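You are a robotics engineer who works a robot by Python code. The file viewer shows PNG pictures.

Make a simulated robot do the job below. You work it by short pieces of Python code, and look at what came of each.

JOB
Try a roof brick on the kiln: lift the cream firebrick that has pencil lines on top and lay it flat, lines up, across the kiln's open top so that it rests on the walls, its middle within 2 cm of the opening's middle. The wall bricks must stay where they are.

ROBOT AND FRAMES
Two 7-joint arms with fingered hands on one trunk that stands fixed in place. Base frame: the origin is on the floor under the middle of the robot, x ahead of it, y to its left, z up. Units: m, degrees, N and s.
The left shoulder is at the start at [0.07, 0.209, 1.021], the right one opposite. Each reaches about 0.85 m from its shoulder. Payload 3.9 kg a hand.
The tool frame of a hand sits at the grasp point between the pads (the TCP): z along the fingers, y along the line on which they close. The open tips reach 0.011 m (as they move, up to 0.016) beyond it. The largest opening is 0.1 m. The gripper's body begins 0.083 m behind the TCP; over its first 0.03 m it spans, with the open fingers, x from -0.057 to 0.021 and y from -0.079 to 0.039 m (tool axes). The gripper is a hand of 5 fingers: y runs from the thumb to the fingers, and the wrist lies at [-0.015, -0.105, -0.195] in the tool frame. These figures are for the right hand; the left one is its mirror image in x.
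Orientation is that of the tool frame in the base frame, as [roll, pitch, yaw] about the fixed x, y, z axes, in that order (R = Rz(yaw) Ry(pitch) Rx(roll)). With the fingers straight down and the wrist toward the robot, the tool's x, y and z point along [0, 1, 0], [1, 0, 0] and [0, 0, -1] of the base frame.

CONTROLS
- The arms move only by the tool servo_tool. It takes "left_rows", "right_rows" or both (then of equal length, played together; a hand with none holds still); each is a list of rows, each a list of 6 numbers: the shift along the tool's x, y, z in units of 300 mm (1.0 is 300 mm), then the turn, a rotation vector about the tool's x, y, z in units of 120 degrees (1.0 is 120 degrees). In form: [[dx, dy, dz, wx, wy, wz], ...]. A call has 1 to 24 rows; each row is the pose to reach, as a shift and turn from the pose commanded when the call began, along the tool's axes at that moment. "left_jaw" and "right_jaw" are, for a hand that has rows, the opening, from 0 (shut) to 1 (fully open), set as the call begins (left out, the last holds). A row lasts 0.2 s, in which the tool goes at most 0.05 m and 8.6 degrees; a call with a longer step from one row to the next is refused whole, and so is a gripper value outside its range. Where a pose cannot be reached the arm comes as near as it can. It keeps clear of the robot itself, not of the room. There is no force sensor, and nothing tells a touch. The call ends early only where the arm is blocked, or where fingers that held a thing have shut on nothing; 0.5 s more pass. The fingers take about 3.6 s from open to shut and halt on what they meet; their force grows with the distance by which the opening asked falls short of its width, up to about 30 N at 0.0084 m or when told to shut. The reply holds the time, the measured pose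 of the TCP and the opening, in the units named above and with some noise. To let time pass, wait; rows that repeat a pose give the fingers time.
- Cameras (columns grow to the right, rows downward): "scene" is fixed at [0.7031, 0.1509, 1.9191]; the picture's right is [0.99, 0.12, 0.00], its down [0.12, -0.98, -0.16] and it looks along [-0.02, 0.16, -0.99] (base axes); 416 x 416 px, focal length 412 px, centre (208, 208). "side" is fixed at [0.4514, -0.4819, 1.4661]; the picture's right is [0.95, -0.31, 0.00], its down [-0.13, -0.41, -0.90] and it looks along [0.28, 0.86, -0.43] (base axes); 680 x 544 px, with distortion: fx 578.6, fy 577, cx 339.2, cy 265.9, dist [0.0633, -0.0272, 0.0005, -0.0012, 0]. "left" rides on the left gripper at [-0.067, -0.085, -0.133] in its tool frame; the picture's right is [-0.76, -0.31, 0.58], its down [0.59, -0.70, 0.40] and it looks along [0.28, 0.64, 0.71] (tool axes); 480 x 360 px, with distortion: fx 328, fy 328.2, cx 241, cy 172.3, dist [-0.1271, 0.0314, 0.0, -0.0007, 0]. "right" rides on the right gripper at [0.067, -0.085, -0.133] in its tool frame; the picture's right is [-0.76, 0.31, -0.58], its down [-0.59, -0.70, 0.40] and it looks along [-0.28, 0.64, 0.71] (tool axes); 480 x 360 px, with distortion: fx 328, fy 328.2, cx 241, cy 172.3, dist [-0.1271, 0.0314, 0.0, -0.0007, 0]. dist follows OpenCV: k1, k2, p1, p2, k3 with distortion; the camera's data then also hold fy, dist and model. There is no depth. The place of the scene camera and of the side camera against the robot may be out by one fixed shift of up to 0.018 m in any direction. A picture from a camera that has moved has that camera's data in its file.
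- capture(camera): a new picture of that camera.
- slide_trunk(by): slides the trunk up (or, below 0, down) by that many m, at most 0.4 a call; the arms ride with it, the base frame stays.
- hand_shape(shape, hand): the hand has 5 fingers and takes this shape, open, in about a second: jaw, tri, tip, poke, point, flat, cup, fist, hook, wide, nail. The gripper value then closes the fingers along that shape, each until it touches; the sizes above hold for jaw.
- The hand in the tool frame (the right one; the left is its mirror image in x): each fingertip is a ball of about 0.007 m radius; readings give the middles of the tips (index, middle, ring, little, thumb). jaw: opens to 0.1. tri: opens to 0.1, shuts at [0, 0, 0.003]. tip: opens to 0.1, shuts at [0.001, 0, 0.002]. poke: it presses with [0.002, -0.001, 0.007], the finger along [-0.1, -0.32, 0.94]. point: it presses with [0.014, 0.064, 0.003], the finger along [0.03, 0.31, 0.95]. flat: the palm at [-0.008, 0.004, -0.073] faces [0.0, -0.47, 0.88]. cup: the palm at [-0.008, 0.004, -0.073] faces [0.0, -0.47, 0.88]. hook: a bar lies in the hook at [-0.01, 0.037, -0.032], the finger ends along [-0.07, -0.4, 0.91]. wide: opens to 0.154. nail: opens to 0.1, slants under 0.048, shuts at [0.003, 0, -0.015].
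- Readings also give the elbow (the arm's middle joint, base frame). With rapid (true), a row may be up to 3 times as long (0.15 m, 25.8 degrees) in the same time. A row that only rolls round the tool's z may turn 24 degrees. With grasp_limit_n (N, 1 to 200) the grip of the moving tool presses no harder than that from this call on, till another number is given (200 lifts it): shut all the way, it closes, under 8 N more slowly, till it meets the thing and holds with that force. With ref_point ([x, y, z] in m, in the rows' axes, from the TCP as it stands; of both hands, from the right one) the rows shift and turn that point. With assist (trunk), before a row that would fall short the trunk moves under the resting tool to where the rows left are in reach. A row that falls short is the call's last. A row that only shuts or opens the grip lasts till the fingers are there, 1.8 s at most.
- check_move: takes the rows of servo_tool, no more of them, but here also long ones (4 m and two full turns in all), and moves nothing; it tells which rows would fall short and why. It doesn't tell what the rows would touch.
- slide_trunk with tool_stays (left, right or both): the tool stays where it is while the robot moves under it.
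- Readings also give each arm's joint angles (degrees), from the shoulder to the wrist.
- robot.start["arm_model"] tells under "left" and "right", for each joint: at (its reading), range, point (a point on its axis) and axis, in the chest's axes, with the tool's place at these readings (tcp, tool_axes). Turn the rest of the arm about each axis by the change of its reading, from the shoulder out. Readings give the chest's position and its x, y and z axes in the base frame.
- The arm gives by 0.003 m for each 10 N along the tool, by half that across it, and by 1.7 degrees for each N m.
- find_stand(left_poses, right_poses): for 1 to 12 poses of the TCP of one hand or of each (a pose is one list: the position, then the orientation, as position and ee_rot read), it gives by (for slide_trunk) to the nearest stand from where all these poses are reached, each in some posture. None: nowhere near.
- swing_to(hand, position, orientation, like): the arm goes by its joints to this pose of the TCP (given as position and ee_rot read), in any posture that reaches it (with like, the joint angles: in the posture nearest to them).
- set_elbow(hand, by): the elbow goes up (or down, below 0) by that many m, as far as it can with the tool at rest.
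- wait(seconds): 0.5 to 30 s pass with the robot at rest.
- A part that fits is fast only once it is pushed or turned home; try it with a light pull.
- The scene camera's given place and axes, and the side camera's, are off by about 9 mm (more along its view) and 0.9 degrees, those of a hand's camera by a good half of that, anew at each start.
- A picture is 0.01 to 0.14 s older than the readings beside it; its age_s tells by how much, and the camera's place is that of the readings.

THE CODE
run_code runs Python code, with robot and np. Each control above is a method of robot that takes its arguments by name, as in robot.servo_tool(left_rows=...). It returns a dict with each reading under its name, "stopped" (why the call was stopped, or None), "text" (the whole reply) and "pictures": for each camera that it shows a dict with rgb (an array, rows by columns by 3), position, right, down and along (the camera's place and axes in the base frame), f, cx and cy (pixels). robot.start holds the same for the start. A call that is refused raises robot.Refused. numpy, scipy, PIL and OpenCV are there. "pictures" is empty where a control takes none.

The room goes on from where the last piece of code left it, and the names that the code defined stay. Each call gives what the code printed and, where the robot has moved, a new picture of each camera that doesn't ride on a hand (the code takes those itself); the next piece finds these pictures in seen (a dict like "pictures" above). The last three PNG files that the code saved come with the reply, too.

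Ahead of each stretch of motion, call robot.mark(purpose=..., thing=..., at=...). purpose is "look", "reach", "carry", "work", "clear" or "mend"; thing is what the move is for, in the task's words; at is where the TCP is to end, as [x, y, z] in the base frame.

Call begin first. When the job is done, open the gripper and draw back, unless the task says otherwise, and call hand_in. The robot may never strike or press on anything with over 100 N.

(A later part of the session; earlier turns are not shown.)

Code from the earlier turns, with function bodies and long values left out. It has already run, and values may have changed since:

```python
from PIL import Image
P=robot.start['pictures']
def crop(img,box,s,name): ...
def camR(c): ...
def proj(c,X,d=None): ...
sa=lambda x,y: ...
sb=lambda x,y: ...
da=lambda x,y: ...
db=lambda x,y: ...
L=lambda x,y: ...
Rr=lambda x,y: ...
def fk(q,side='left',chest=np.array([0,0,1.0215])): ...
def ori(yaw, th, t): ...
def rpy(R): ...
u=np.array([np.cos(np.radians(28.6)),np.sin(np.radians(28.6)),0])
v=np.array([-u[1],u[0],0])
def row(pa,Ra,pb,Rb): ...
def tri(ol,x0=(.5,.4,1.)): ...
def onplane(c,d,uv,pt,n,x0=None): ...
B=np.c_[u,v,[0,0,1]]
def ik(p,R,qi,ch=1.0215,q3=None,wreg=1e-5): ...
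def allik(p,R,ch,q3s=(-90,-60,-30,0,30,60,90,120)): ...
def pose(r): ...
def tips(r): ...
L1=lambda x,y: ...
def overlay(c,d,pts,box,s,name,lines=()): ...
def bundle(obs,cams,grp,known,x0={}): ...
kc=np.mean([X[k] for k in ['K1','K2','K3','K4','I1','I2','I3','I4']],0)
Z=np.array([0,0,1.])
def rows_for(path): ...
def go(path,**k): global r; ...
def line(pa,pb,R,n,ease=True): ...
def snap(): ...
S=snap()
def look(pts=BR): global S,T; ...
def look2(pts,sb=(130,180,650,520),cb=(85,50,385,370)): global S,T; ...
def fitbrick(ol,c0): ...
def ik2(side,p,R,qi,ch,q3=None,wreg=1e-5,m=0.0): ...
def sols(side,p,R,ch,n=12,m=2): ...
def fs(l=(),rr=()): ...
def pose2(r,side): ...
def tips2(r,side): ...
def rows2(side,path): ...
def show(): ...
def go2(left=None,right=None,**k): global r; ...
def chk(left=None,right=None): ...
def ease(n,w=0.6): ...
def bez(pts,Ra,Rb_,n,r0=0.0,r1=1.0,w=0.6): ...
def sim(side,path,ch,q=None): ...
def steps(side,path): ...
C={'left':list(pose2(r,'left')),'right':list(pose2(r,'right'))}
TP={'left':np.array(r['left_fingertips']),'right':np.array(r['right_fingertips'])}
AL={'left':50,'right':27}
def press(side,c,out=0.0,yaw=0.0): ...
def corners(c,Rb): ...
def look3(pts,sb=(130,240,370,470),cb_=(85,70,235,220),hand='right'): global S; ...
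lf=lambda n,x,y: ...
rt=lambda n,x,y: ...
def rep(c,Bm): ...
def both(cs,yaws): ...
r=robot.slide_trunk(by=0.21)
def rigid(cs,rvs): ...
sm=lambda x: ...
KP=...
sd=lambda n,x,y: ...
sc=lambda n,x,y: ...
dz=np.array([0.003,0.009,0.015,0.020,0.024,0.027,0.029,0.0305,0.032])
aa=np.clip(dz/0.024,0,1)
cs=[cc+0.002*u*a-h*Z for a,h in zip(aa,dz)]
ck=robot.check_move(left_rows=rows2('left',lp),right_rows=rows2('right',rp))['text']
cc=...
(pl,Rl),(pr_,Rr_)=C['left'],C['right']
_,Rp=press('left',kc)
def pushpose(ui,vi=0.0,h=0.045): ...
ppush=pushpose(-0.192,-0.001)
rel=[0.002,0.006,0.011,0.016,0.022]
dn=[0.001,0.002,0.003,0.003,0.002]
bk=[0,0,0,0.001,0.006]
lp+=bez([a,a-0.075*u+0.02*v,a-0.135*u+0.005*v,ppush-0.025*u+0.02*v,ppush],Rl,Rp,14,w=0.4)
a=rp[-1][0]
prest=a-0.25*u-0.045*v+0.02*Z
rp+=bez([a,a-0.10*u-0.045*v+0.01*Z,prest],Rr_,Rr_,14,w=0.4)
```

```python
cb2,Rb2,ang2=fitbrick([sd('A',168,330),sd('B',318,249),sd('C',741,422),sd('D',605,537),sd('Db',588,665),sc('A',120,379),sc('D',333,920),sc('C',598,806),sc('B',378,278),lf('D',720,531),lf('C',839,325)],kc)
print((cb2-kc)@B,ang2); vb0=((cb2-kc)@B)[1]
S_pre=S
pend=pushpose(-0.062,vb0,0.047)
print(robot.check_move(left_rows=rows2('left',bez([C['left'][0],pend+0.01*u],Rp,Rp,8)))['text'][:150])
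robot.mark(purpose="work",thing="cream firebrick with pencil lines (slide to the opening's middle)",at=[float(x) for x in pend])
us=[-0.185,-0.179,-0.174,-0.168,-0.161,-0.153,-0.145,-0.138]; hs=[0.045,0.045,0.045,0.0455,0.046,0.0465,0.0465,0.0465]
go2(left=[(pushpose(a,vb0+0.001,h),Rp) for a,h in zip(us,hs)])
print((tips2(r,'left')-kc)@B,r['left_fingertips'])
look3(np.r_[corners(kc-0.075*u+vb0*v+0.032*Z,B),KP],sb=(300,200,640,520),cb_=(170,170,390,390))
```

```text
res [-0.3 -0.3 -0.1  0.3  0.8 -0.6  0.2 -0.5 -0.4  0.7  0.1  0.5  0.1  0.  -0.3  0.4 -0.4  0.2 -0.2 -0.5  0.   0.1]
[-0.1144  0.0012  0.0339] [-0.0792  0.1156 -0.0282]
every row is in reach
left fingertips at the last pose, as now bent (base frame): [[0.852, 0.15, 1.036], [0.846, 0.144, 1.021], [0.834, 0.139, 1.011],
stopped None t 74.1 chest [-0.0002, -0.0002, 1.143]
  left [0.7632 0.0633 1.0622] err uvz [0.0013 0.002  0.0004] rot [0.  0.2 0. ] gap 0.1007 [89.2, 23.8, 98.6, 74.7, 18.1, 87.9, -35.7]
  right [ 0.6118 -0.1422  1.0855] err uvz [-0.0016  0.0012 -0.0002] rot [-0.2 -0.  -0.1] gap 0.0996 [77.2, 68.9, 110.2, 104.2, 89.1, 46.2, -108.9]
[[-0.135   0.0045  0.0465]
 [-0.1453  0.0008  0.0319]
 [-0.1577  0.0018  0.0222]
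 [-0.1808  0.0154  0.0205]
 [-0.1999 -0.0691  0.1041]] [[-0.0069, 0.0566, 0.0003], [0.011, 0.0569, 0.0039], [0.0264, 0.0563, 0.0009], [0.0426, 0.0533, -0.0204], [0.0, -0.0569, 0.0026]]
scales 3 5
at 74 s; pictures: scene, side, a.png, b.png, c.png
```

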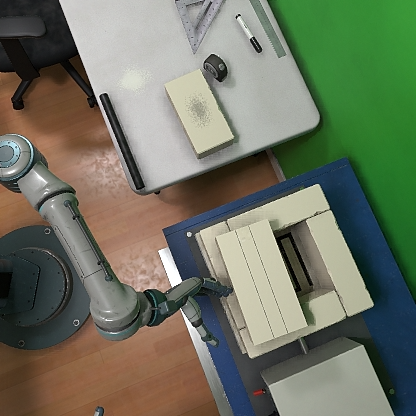

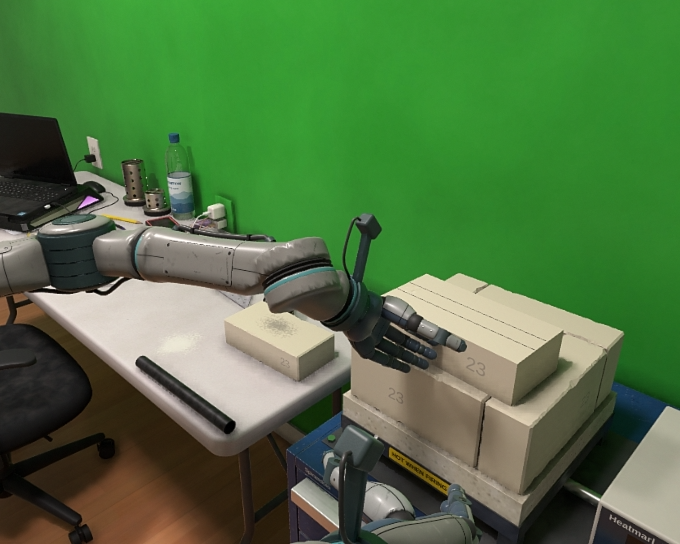

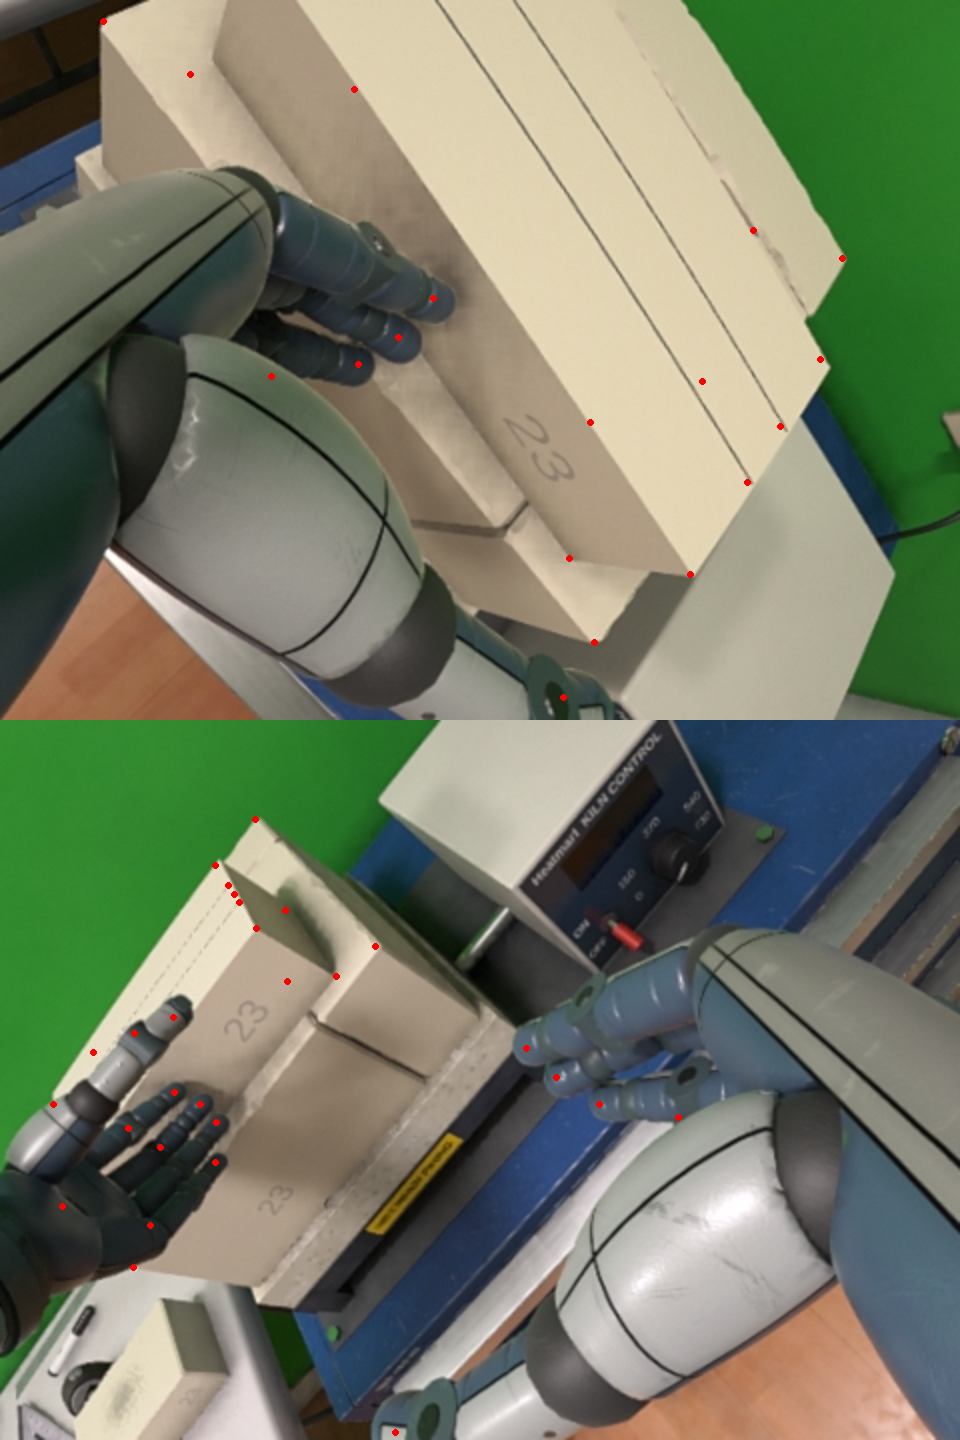

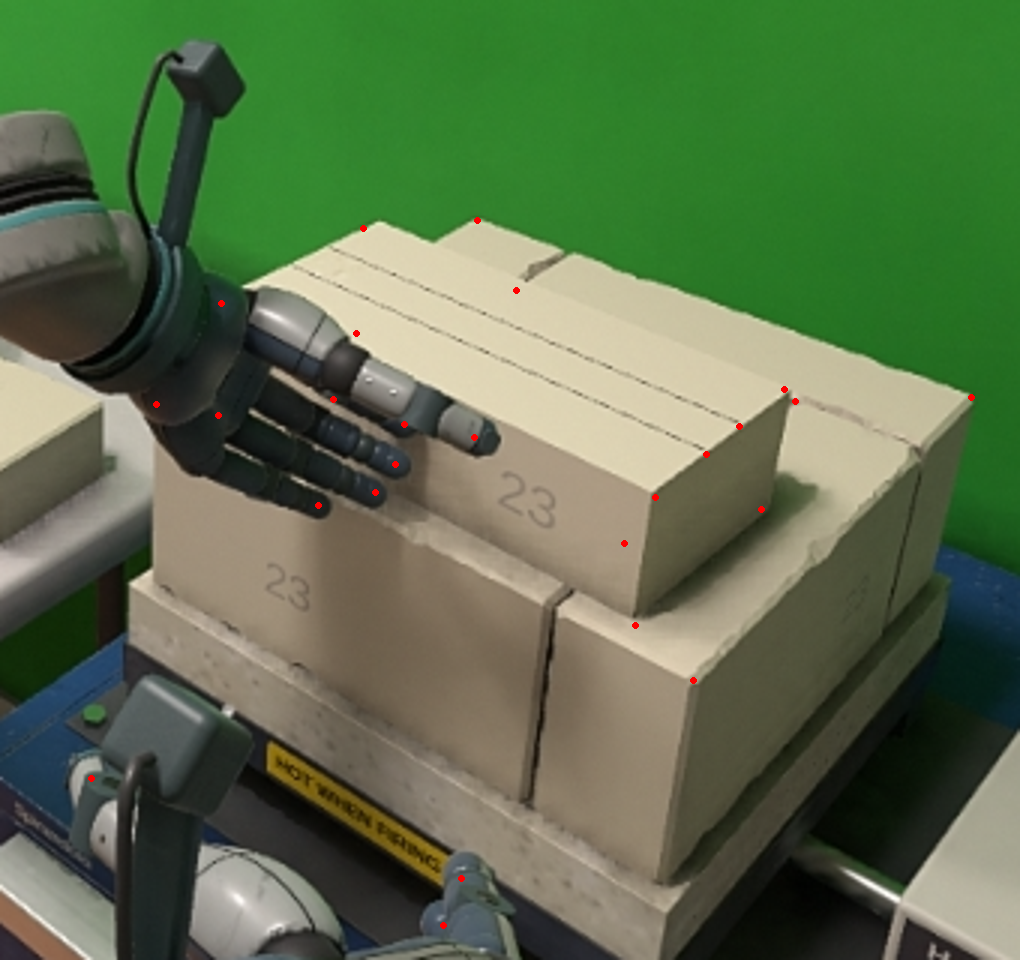

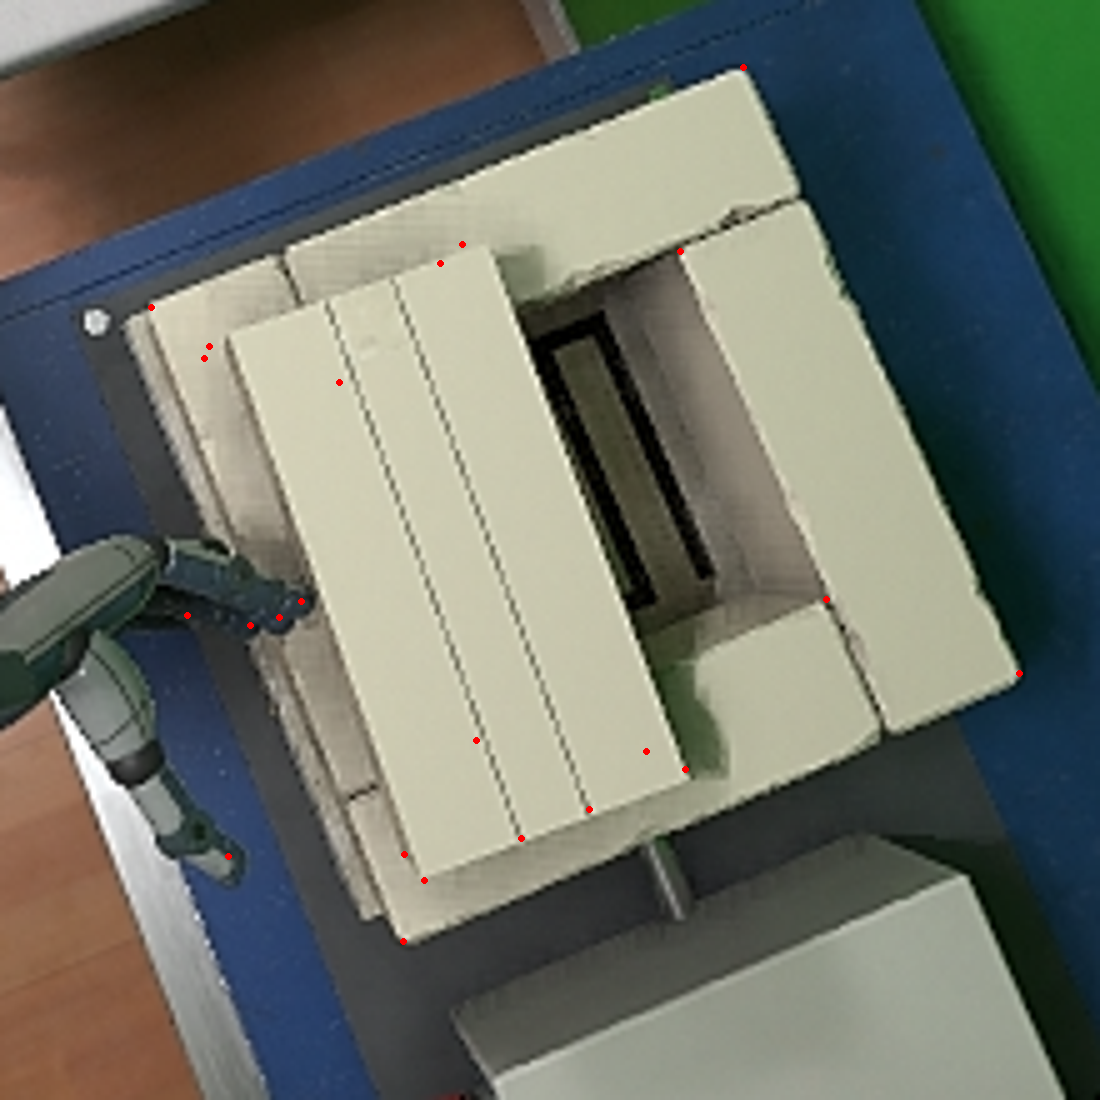

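```python
cb2,Rb2,ang2=fitbrick([sd('B',379,222),sd('C',791,391),sd('D',653,492),sd('Db',636,617),sc('A',229,334),sc('D',422,878),sc('C',690,775),sc('B',485,241),lf('D',691,575),lf('C',830,367)],kc)
print((cb2-kc)@B,ang2); need=-((cb2-kc)@B)[0]
p_=C['left'][0].copy()
lp=[(p_-0.003*u-0.003*v,Rp),(p_-0.004*u-0.009*v,Rp),(p_-0.002*u-0.014*v,Rp)]
lp+=[(p_+need*a*u-0.014*v+0.0005*a*Z,Rp) for a in ease(10,0.5)]
go2(left=lp)
print((tips2(r,'left')-kc)@B,r['left_fingertips'])
look3(np.r_[corners(kc+0.033*Z,B),KP],sb=(300,200,640,520),cb_=(170,170,390,390))
```

```text
res [ 0.3  0.   0.4 -1.1 -0.2  0.1 -0.9  1.2 -0.2  0.3 -0.   0.1 -0.3  0.8  0.2  0.7  0.4 -0.2 -0.4 -0.6]
[-0.0709 -0.0001  0.034 ] [-0.2452 -0.262  -2.4327]
stopped None t 77.1 chest [0.0007, -0.0003, 1.1453]
  left [0.831  0.0841 1.0629] err uvz [-0.0001  0.0018  0.0006] rot [0.  0.2 0. ] gap 0.1012 [88.4, 13.0, 103.4, 48.4, 22.8, 75.8, -45.0]
  right [ 0.6118 -0.1423  1.0855] err uvz [-0.0017  0.0011 -0.0002] rot [-0.2 -0.  -0.1] gap 0.0996 [77.1, 68.9, 110.1, 104.2, 89.1, 46.1, -108.9]
[[-0.0668 -0.0094  0.0468]
 [-0.0759 -0.0134  0.0326]
 [-0.0882 -0.0124  0.0229]
 [-0.1113  0.0012  0.0212]
 [-0.1305 -0.0832  0.1048]] [[-0.0058, 0.0563, -0.0004], [0.011, 0.0569, 0.0039], [0.0264, 0.0563, 0.0009], [0.0426, 0.0533, -0.0204], [0.0, -0.0569, 0.0026]]
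scales 3 5
at 77 s; pictures: scene, side, a.png, b.png, c.png
```

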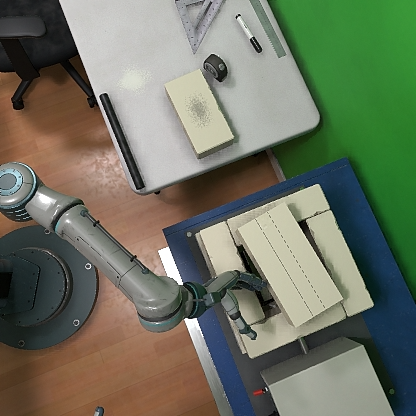

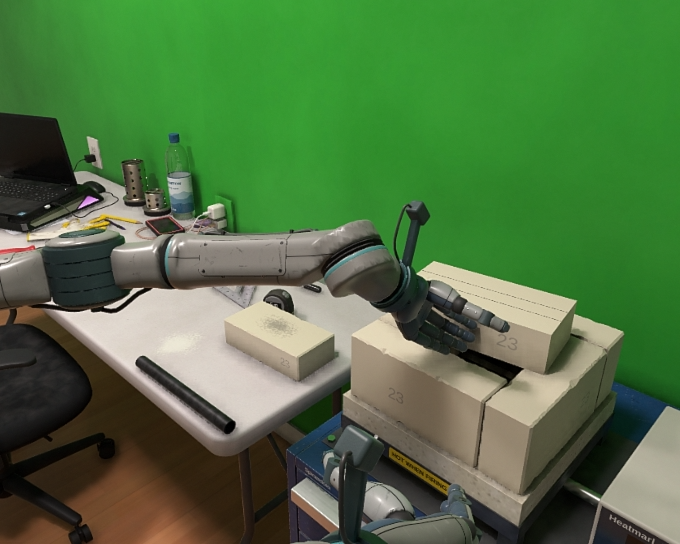

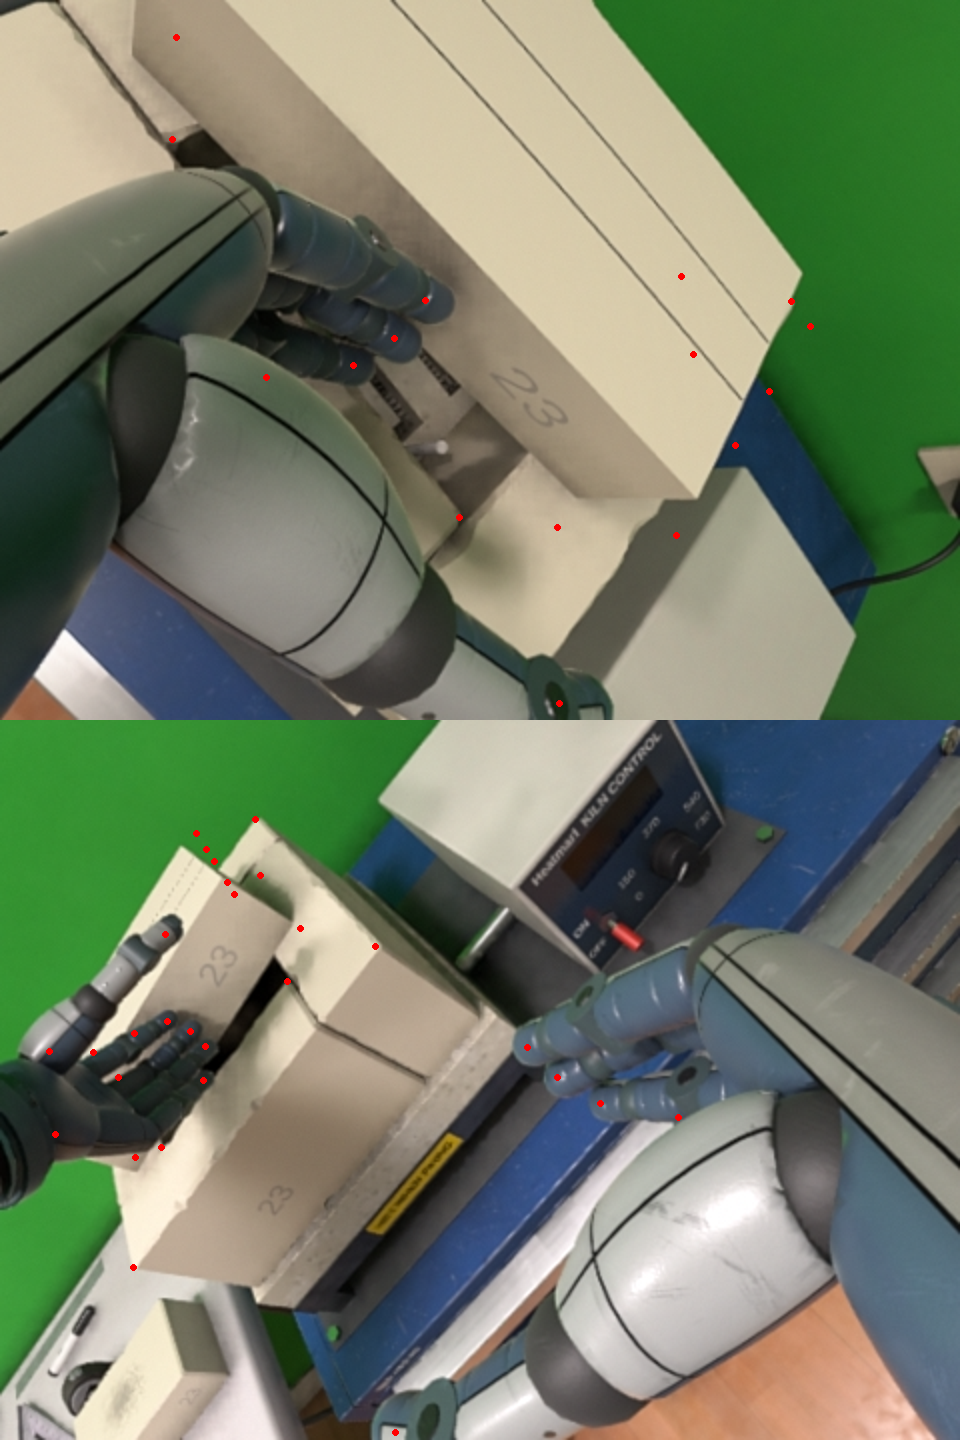

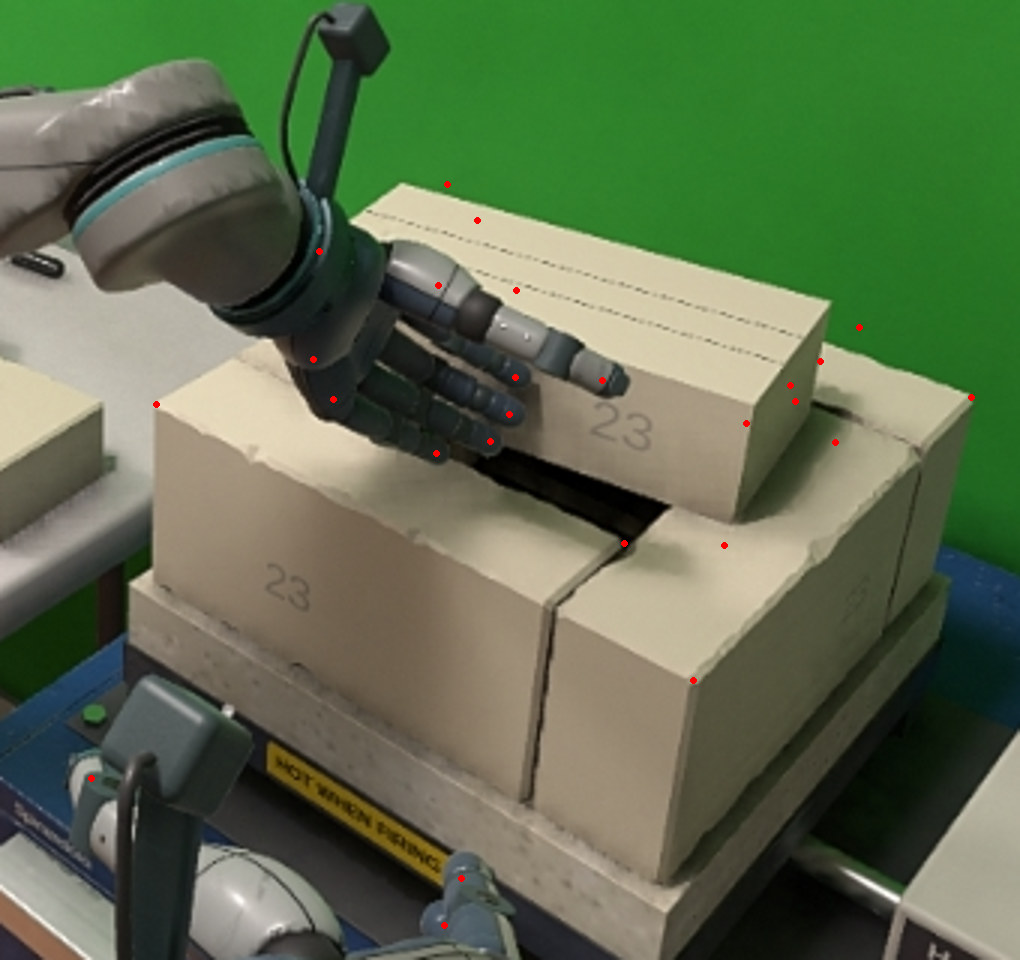

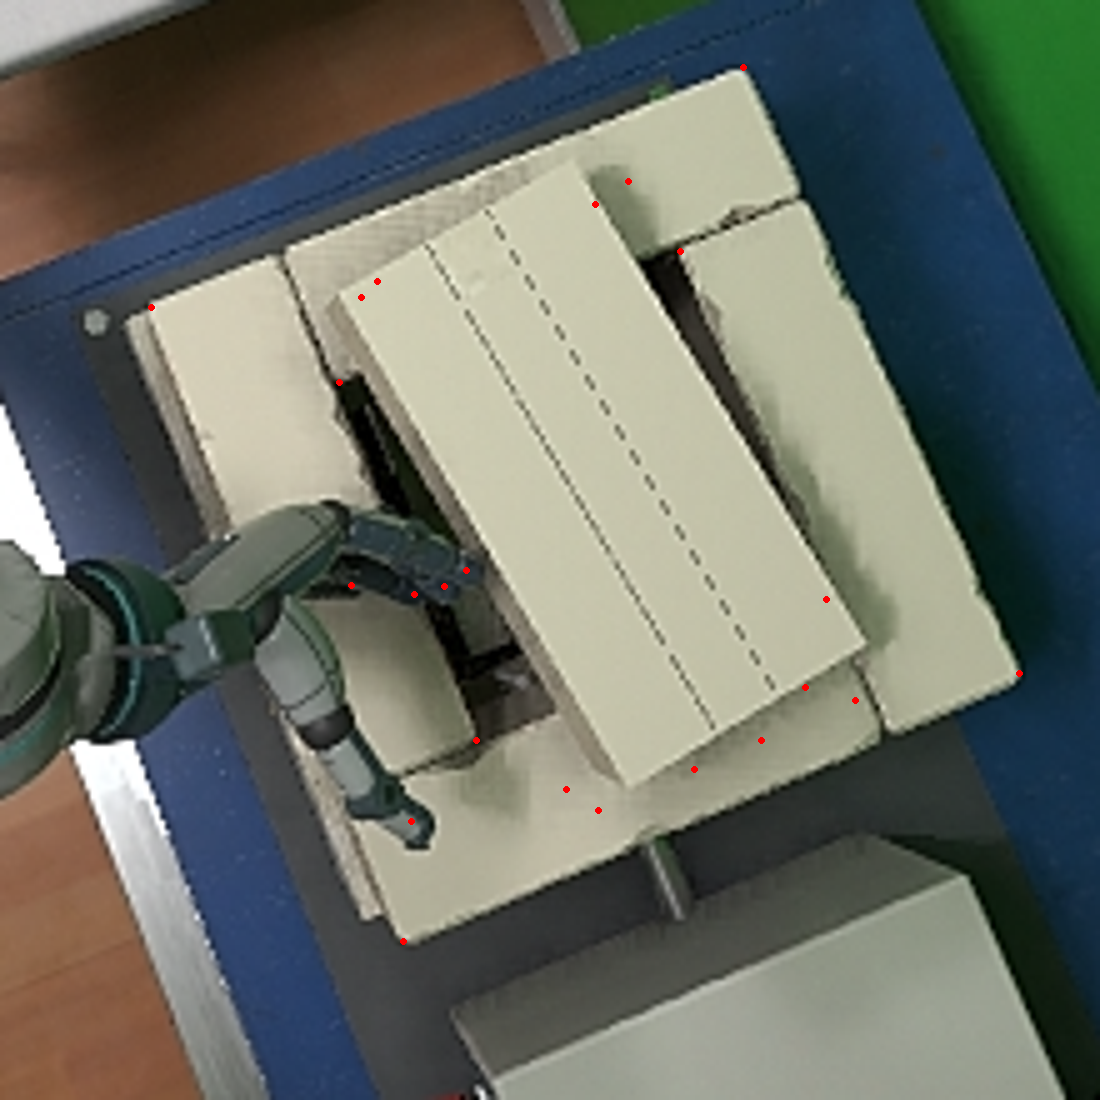

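```python
cb2,Rb2,ang2=fitbrick([sd('B',402,183),sd('C',831,301),sd('D',752,404),sd('Db',734,521),sc('A',337,295),sc('D',629,788),sc('C',868,643),sc('B',574,159),lf('D',698,498),lf('C',803,274),lf('Db',578,496),lf('Ab',133,52),rt('C',181,846),rt('Db',292,918)],kc)
print((cb2-kc)@B,ang2); print((corners(cb2,Rb2)[4:8]-kc)@B); print((KP-kc)@B)
```

```text
res [ 0.9  0.1  0.9  0.1  1.2 -0.3 -0.1  1.4  0.6 -0.2 -0.1  0.4 -0.1  0.5  0.1  0.4  0.1 -0.4  0.3 -1.3 -0.6  0.8 -0.4  0.3 -1.2 -0.3 -0.7  2.3]
[-0.0019  0.0095  0.0347] [-0.2212  0.1907  7.7295]
[[-0.0739  0.115   0.0025]
 [ 0.0391  0.1303  0.0021]
 [ 0.0698 -0.0962  0.0029]
 [-0.0432 -0.1115  0.0033]]
[[-0.1459  0.1452 -0.0002]
 [ 0.1455  0.1468  0.0002]
 [ 0.1465 -0.1444  0.    ]
 [-0.1463 -0.1459 -0.0001]
 [-0.0806  0.0832  0.0002]
 [ 0.0842  0.0803  0.0003]
 [ 0.0813 -0.0836 -0.    ]
 [-0.0847 -0.0815 -0.0005]]
at 77 s; pictures: none, as the robot has not moved
```

```python
p_=C['left'][0].copy(); pe=p_-0.22*u+0.07*v+0.06*Z
robot.mark(purpose="clear",thing="cream firebrick with pencil lines",at=[float(x) for x in pe])
go2(left=bez([p_,p_-0.08*u+0.015*Z,pe],Rp,Rp,9))
S=snap()
def pair(k,box,s,name):
    ims=[Image.fromarray(a['rgb']).crop(box).resize(((box[2]-box[0])*s,(box[3]-box[1])*s),Image.BICUBIC) for a in (P[k],S[k])]
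    d=np.clip(np.abs(np.array(ims[0]).astype(int)-np.array(ims[1]))*4,0,255).astype(np.uint8)
    Image.fromarray(np.hstack([np.array(ims[1]),d])).save(name)
pair('scene',(170,170,390,390),4,'a.png'); pair('side',(330,240,640,530),3,'b.png'); pair('scene',(60,0,330,210),3,'c.png')
```

```text
stopped None t 79.5 chest [0.0009, -0.0002, 1.1449]
  left [0.6072 0.0401 1.1223] err uvz [ 0.0024  0.0003 -0.    ] rot [0.  0.2 0. ] gap 0.1003 [99.7, 35.5, 96.9, 110.6, 15.1, 114.1, -30.6]
  right [ 0.612  -0.1422  1.0854] err uvz [-0.0014  0.0011 -0.0003] rot [-0.2 -0.  -0.1] gap 0.0996 [77.1, 68.9, 110.1, 104.2, 89.1, 46.1, -108.9]
at 79 s; pictures: scene, side, a.png, b.png, c.png
```

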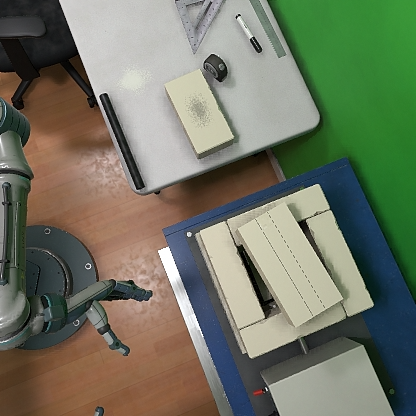

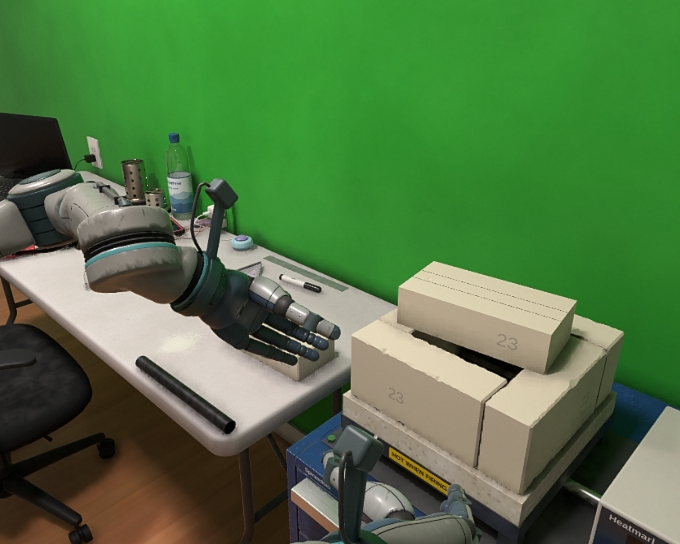

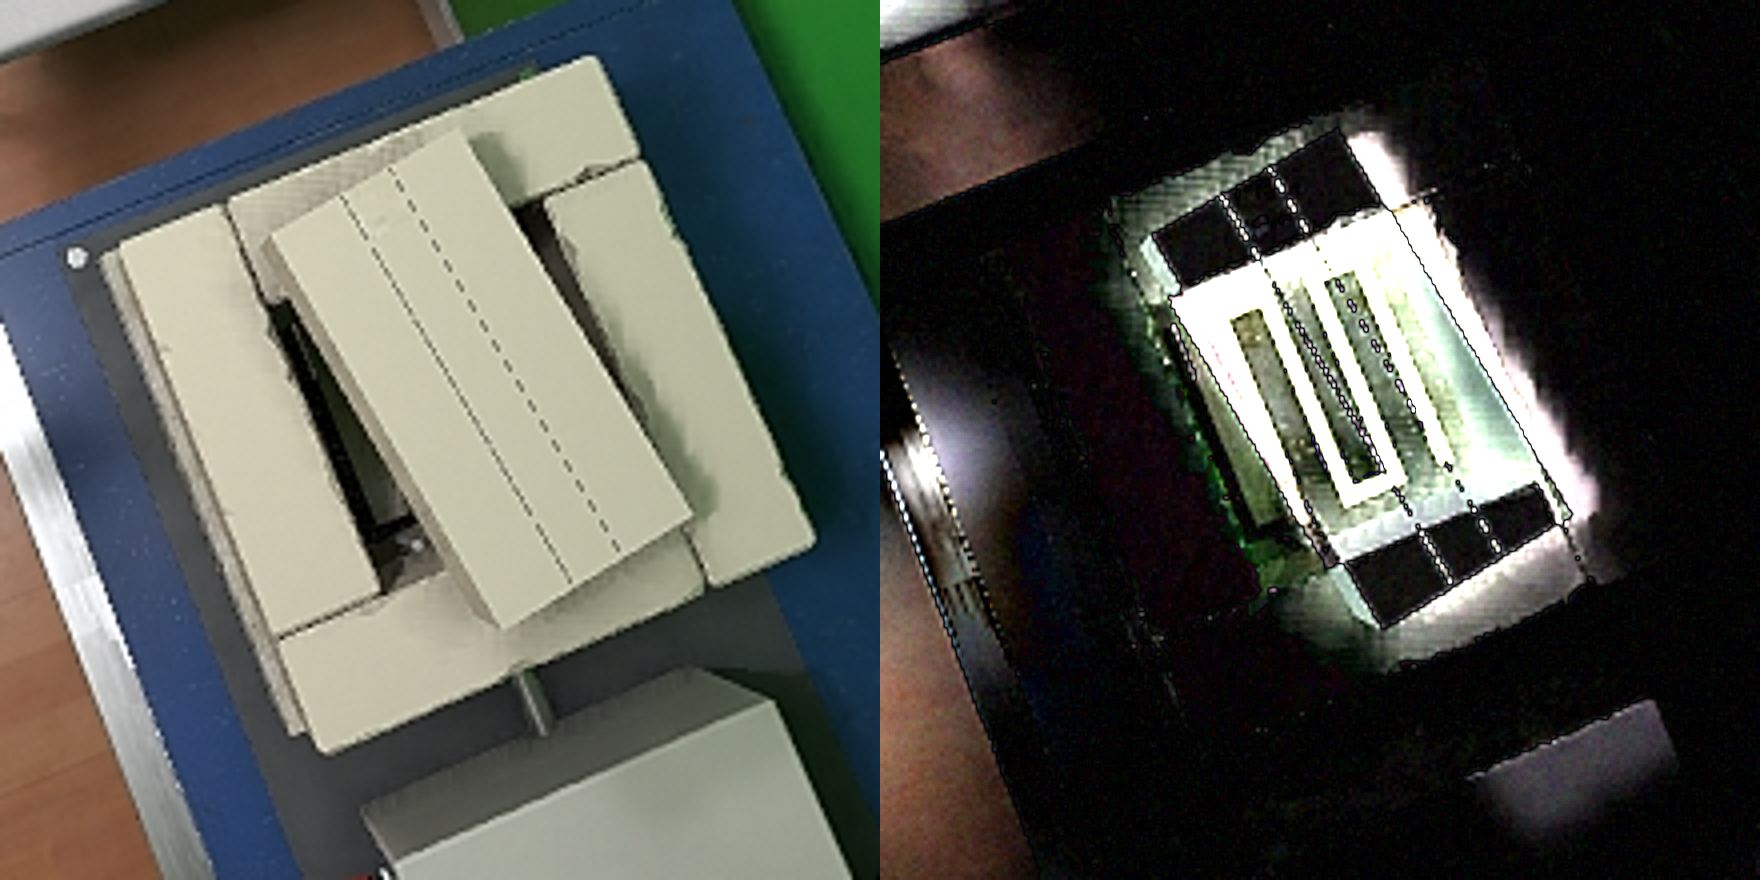

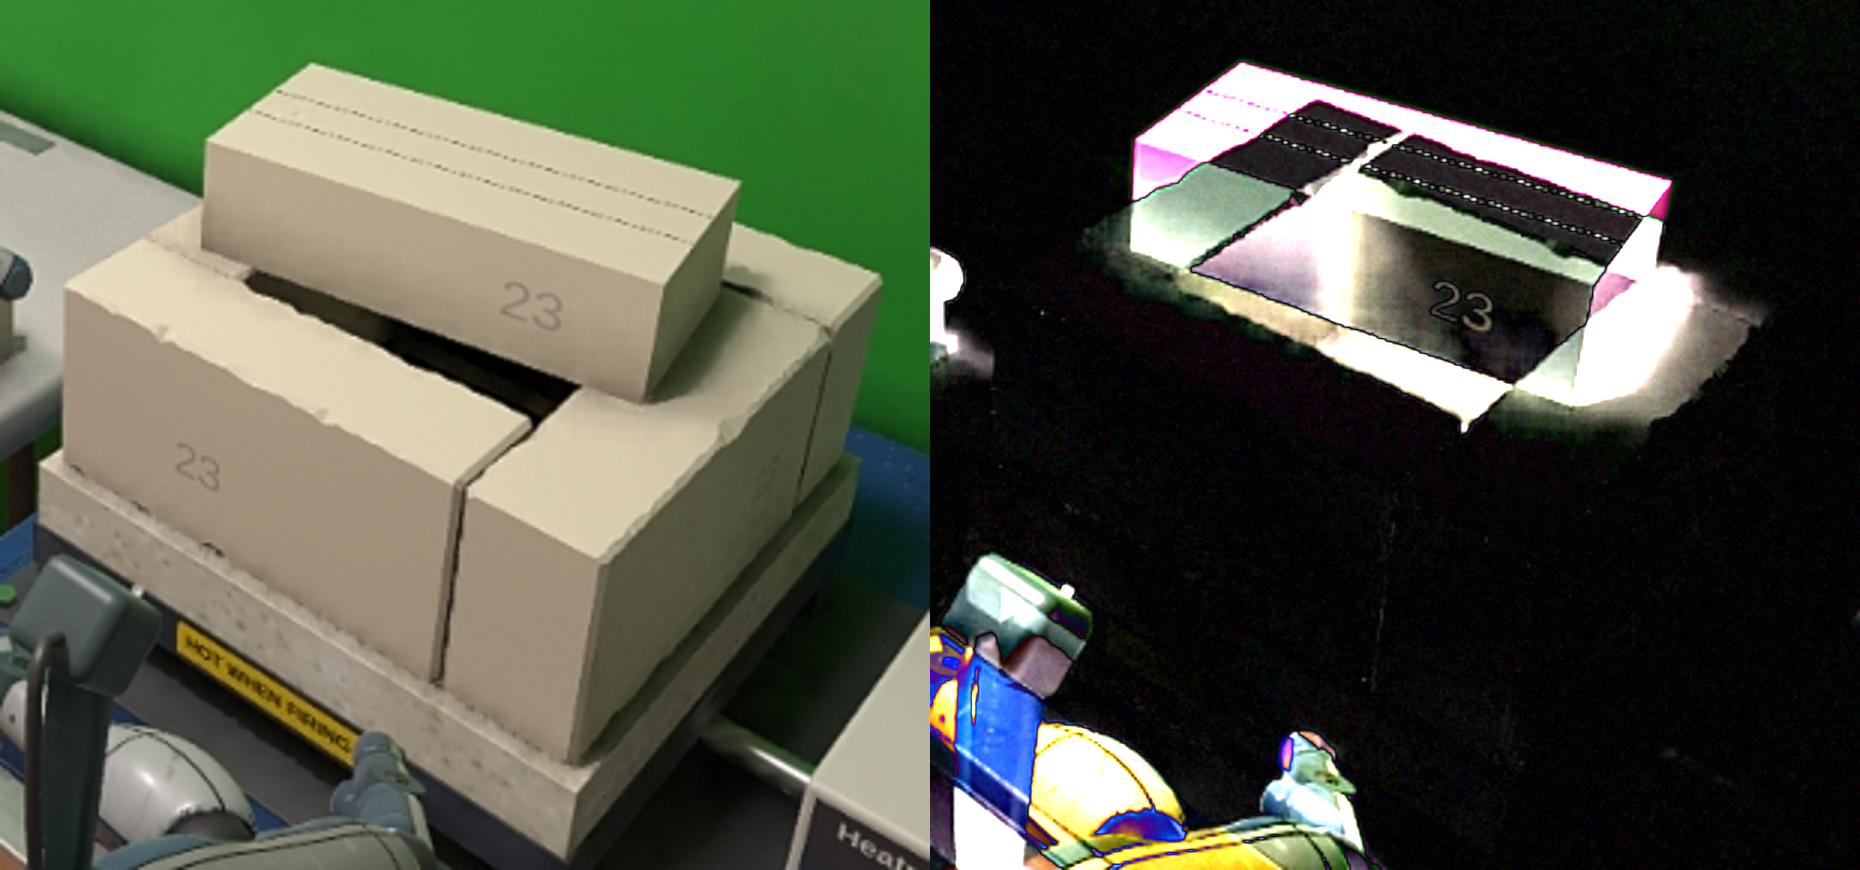

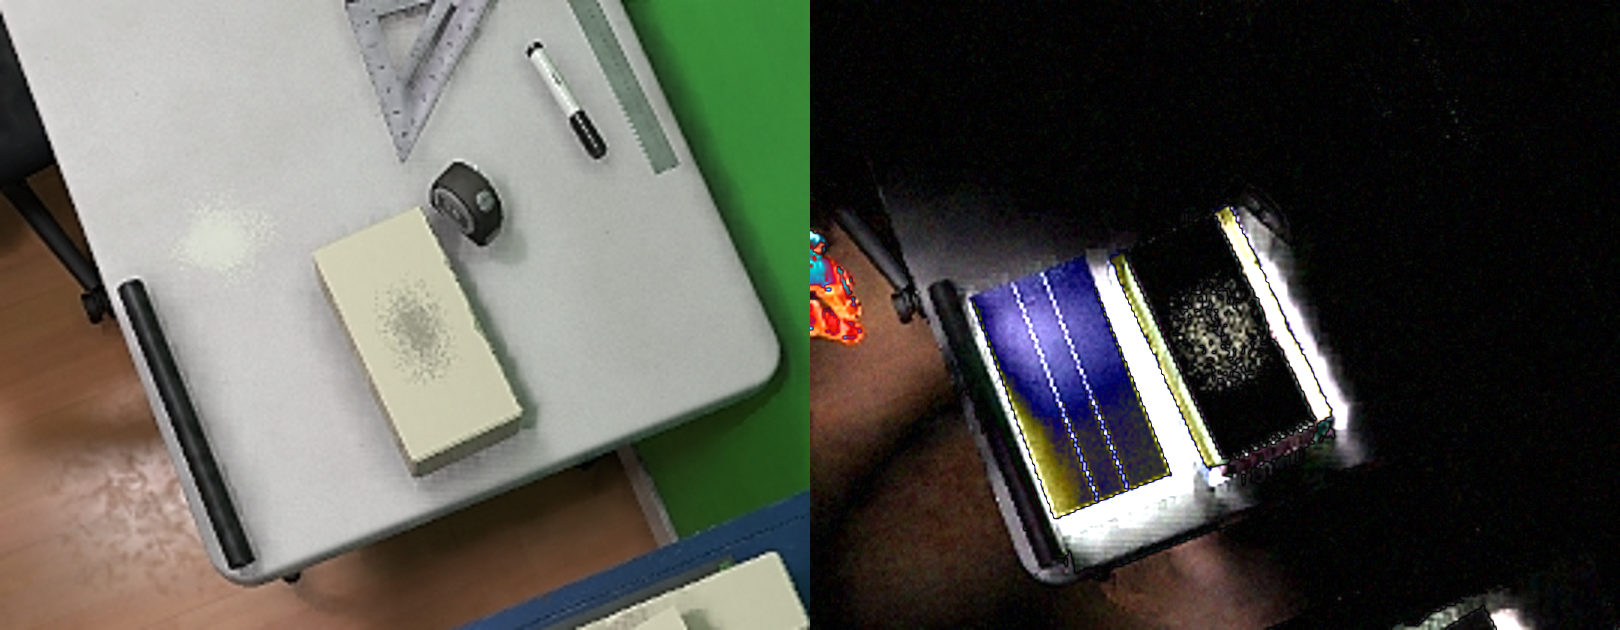

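Request:
hand_in()

```text
Handed in.
```

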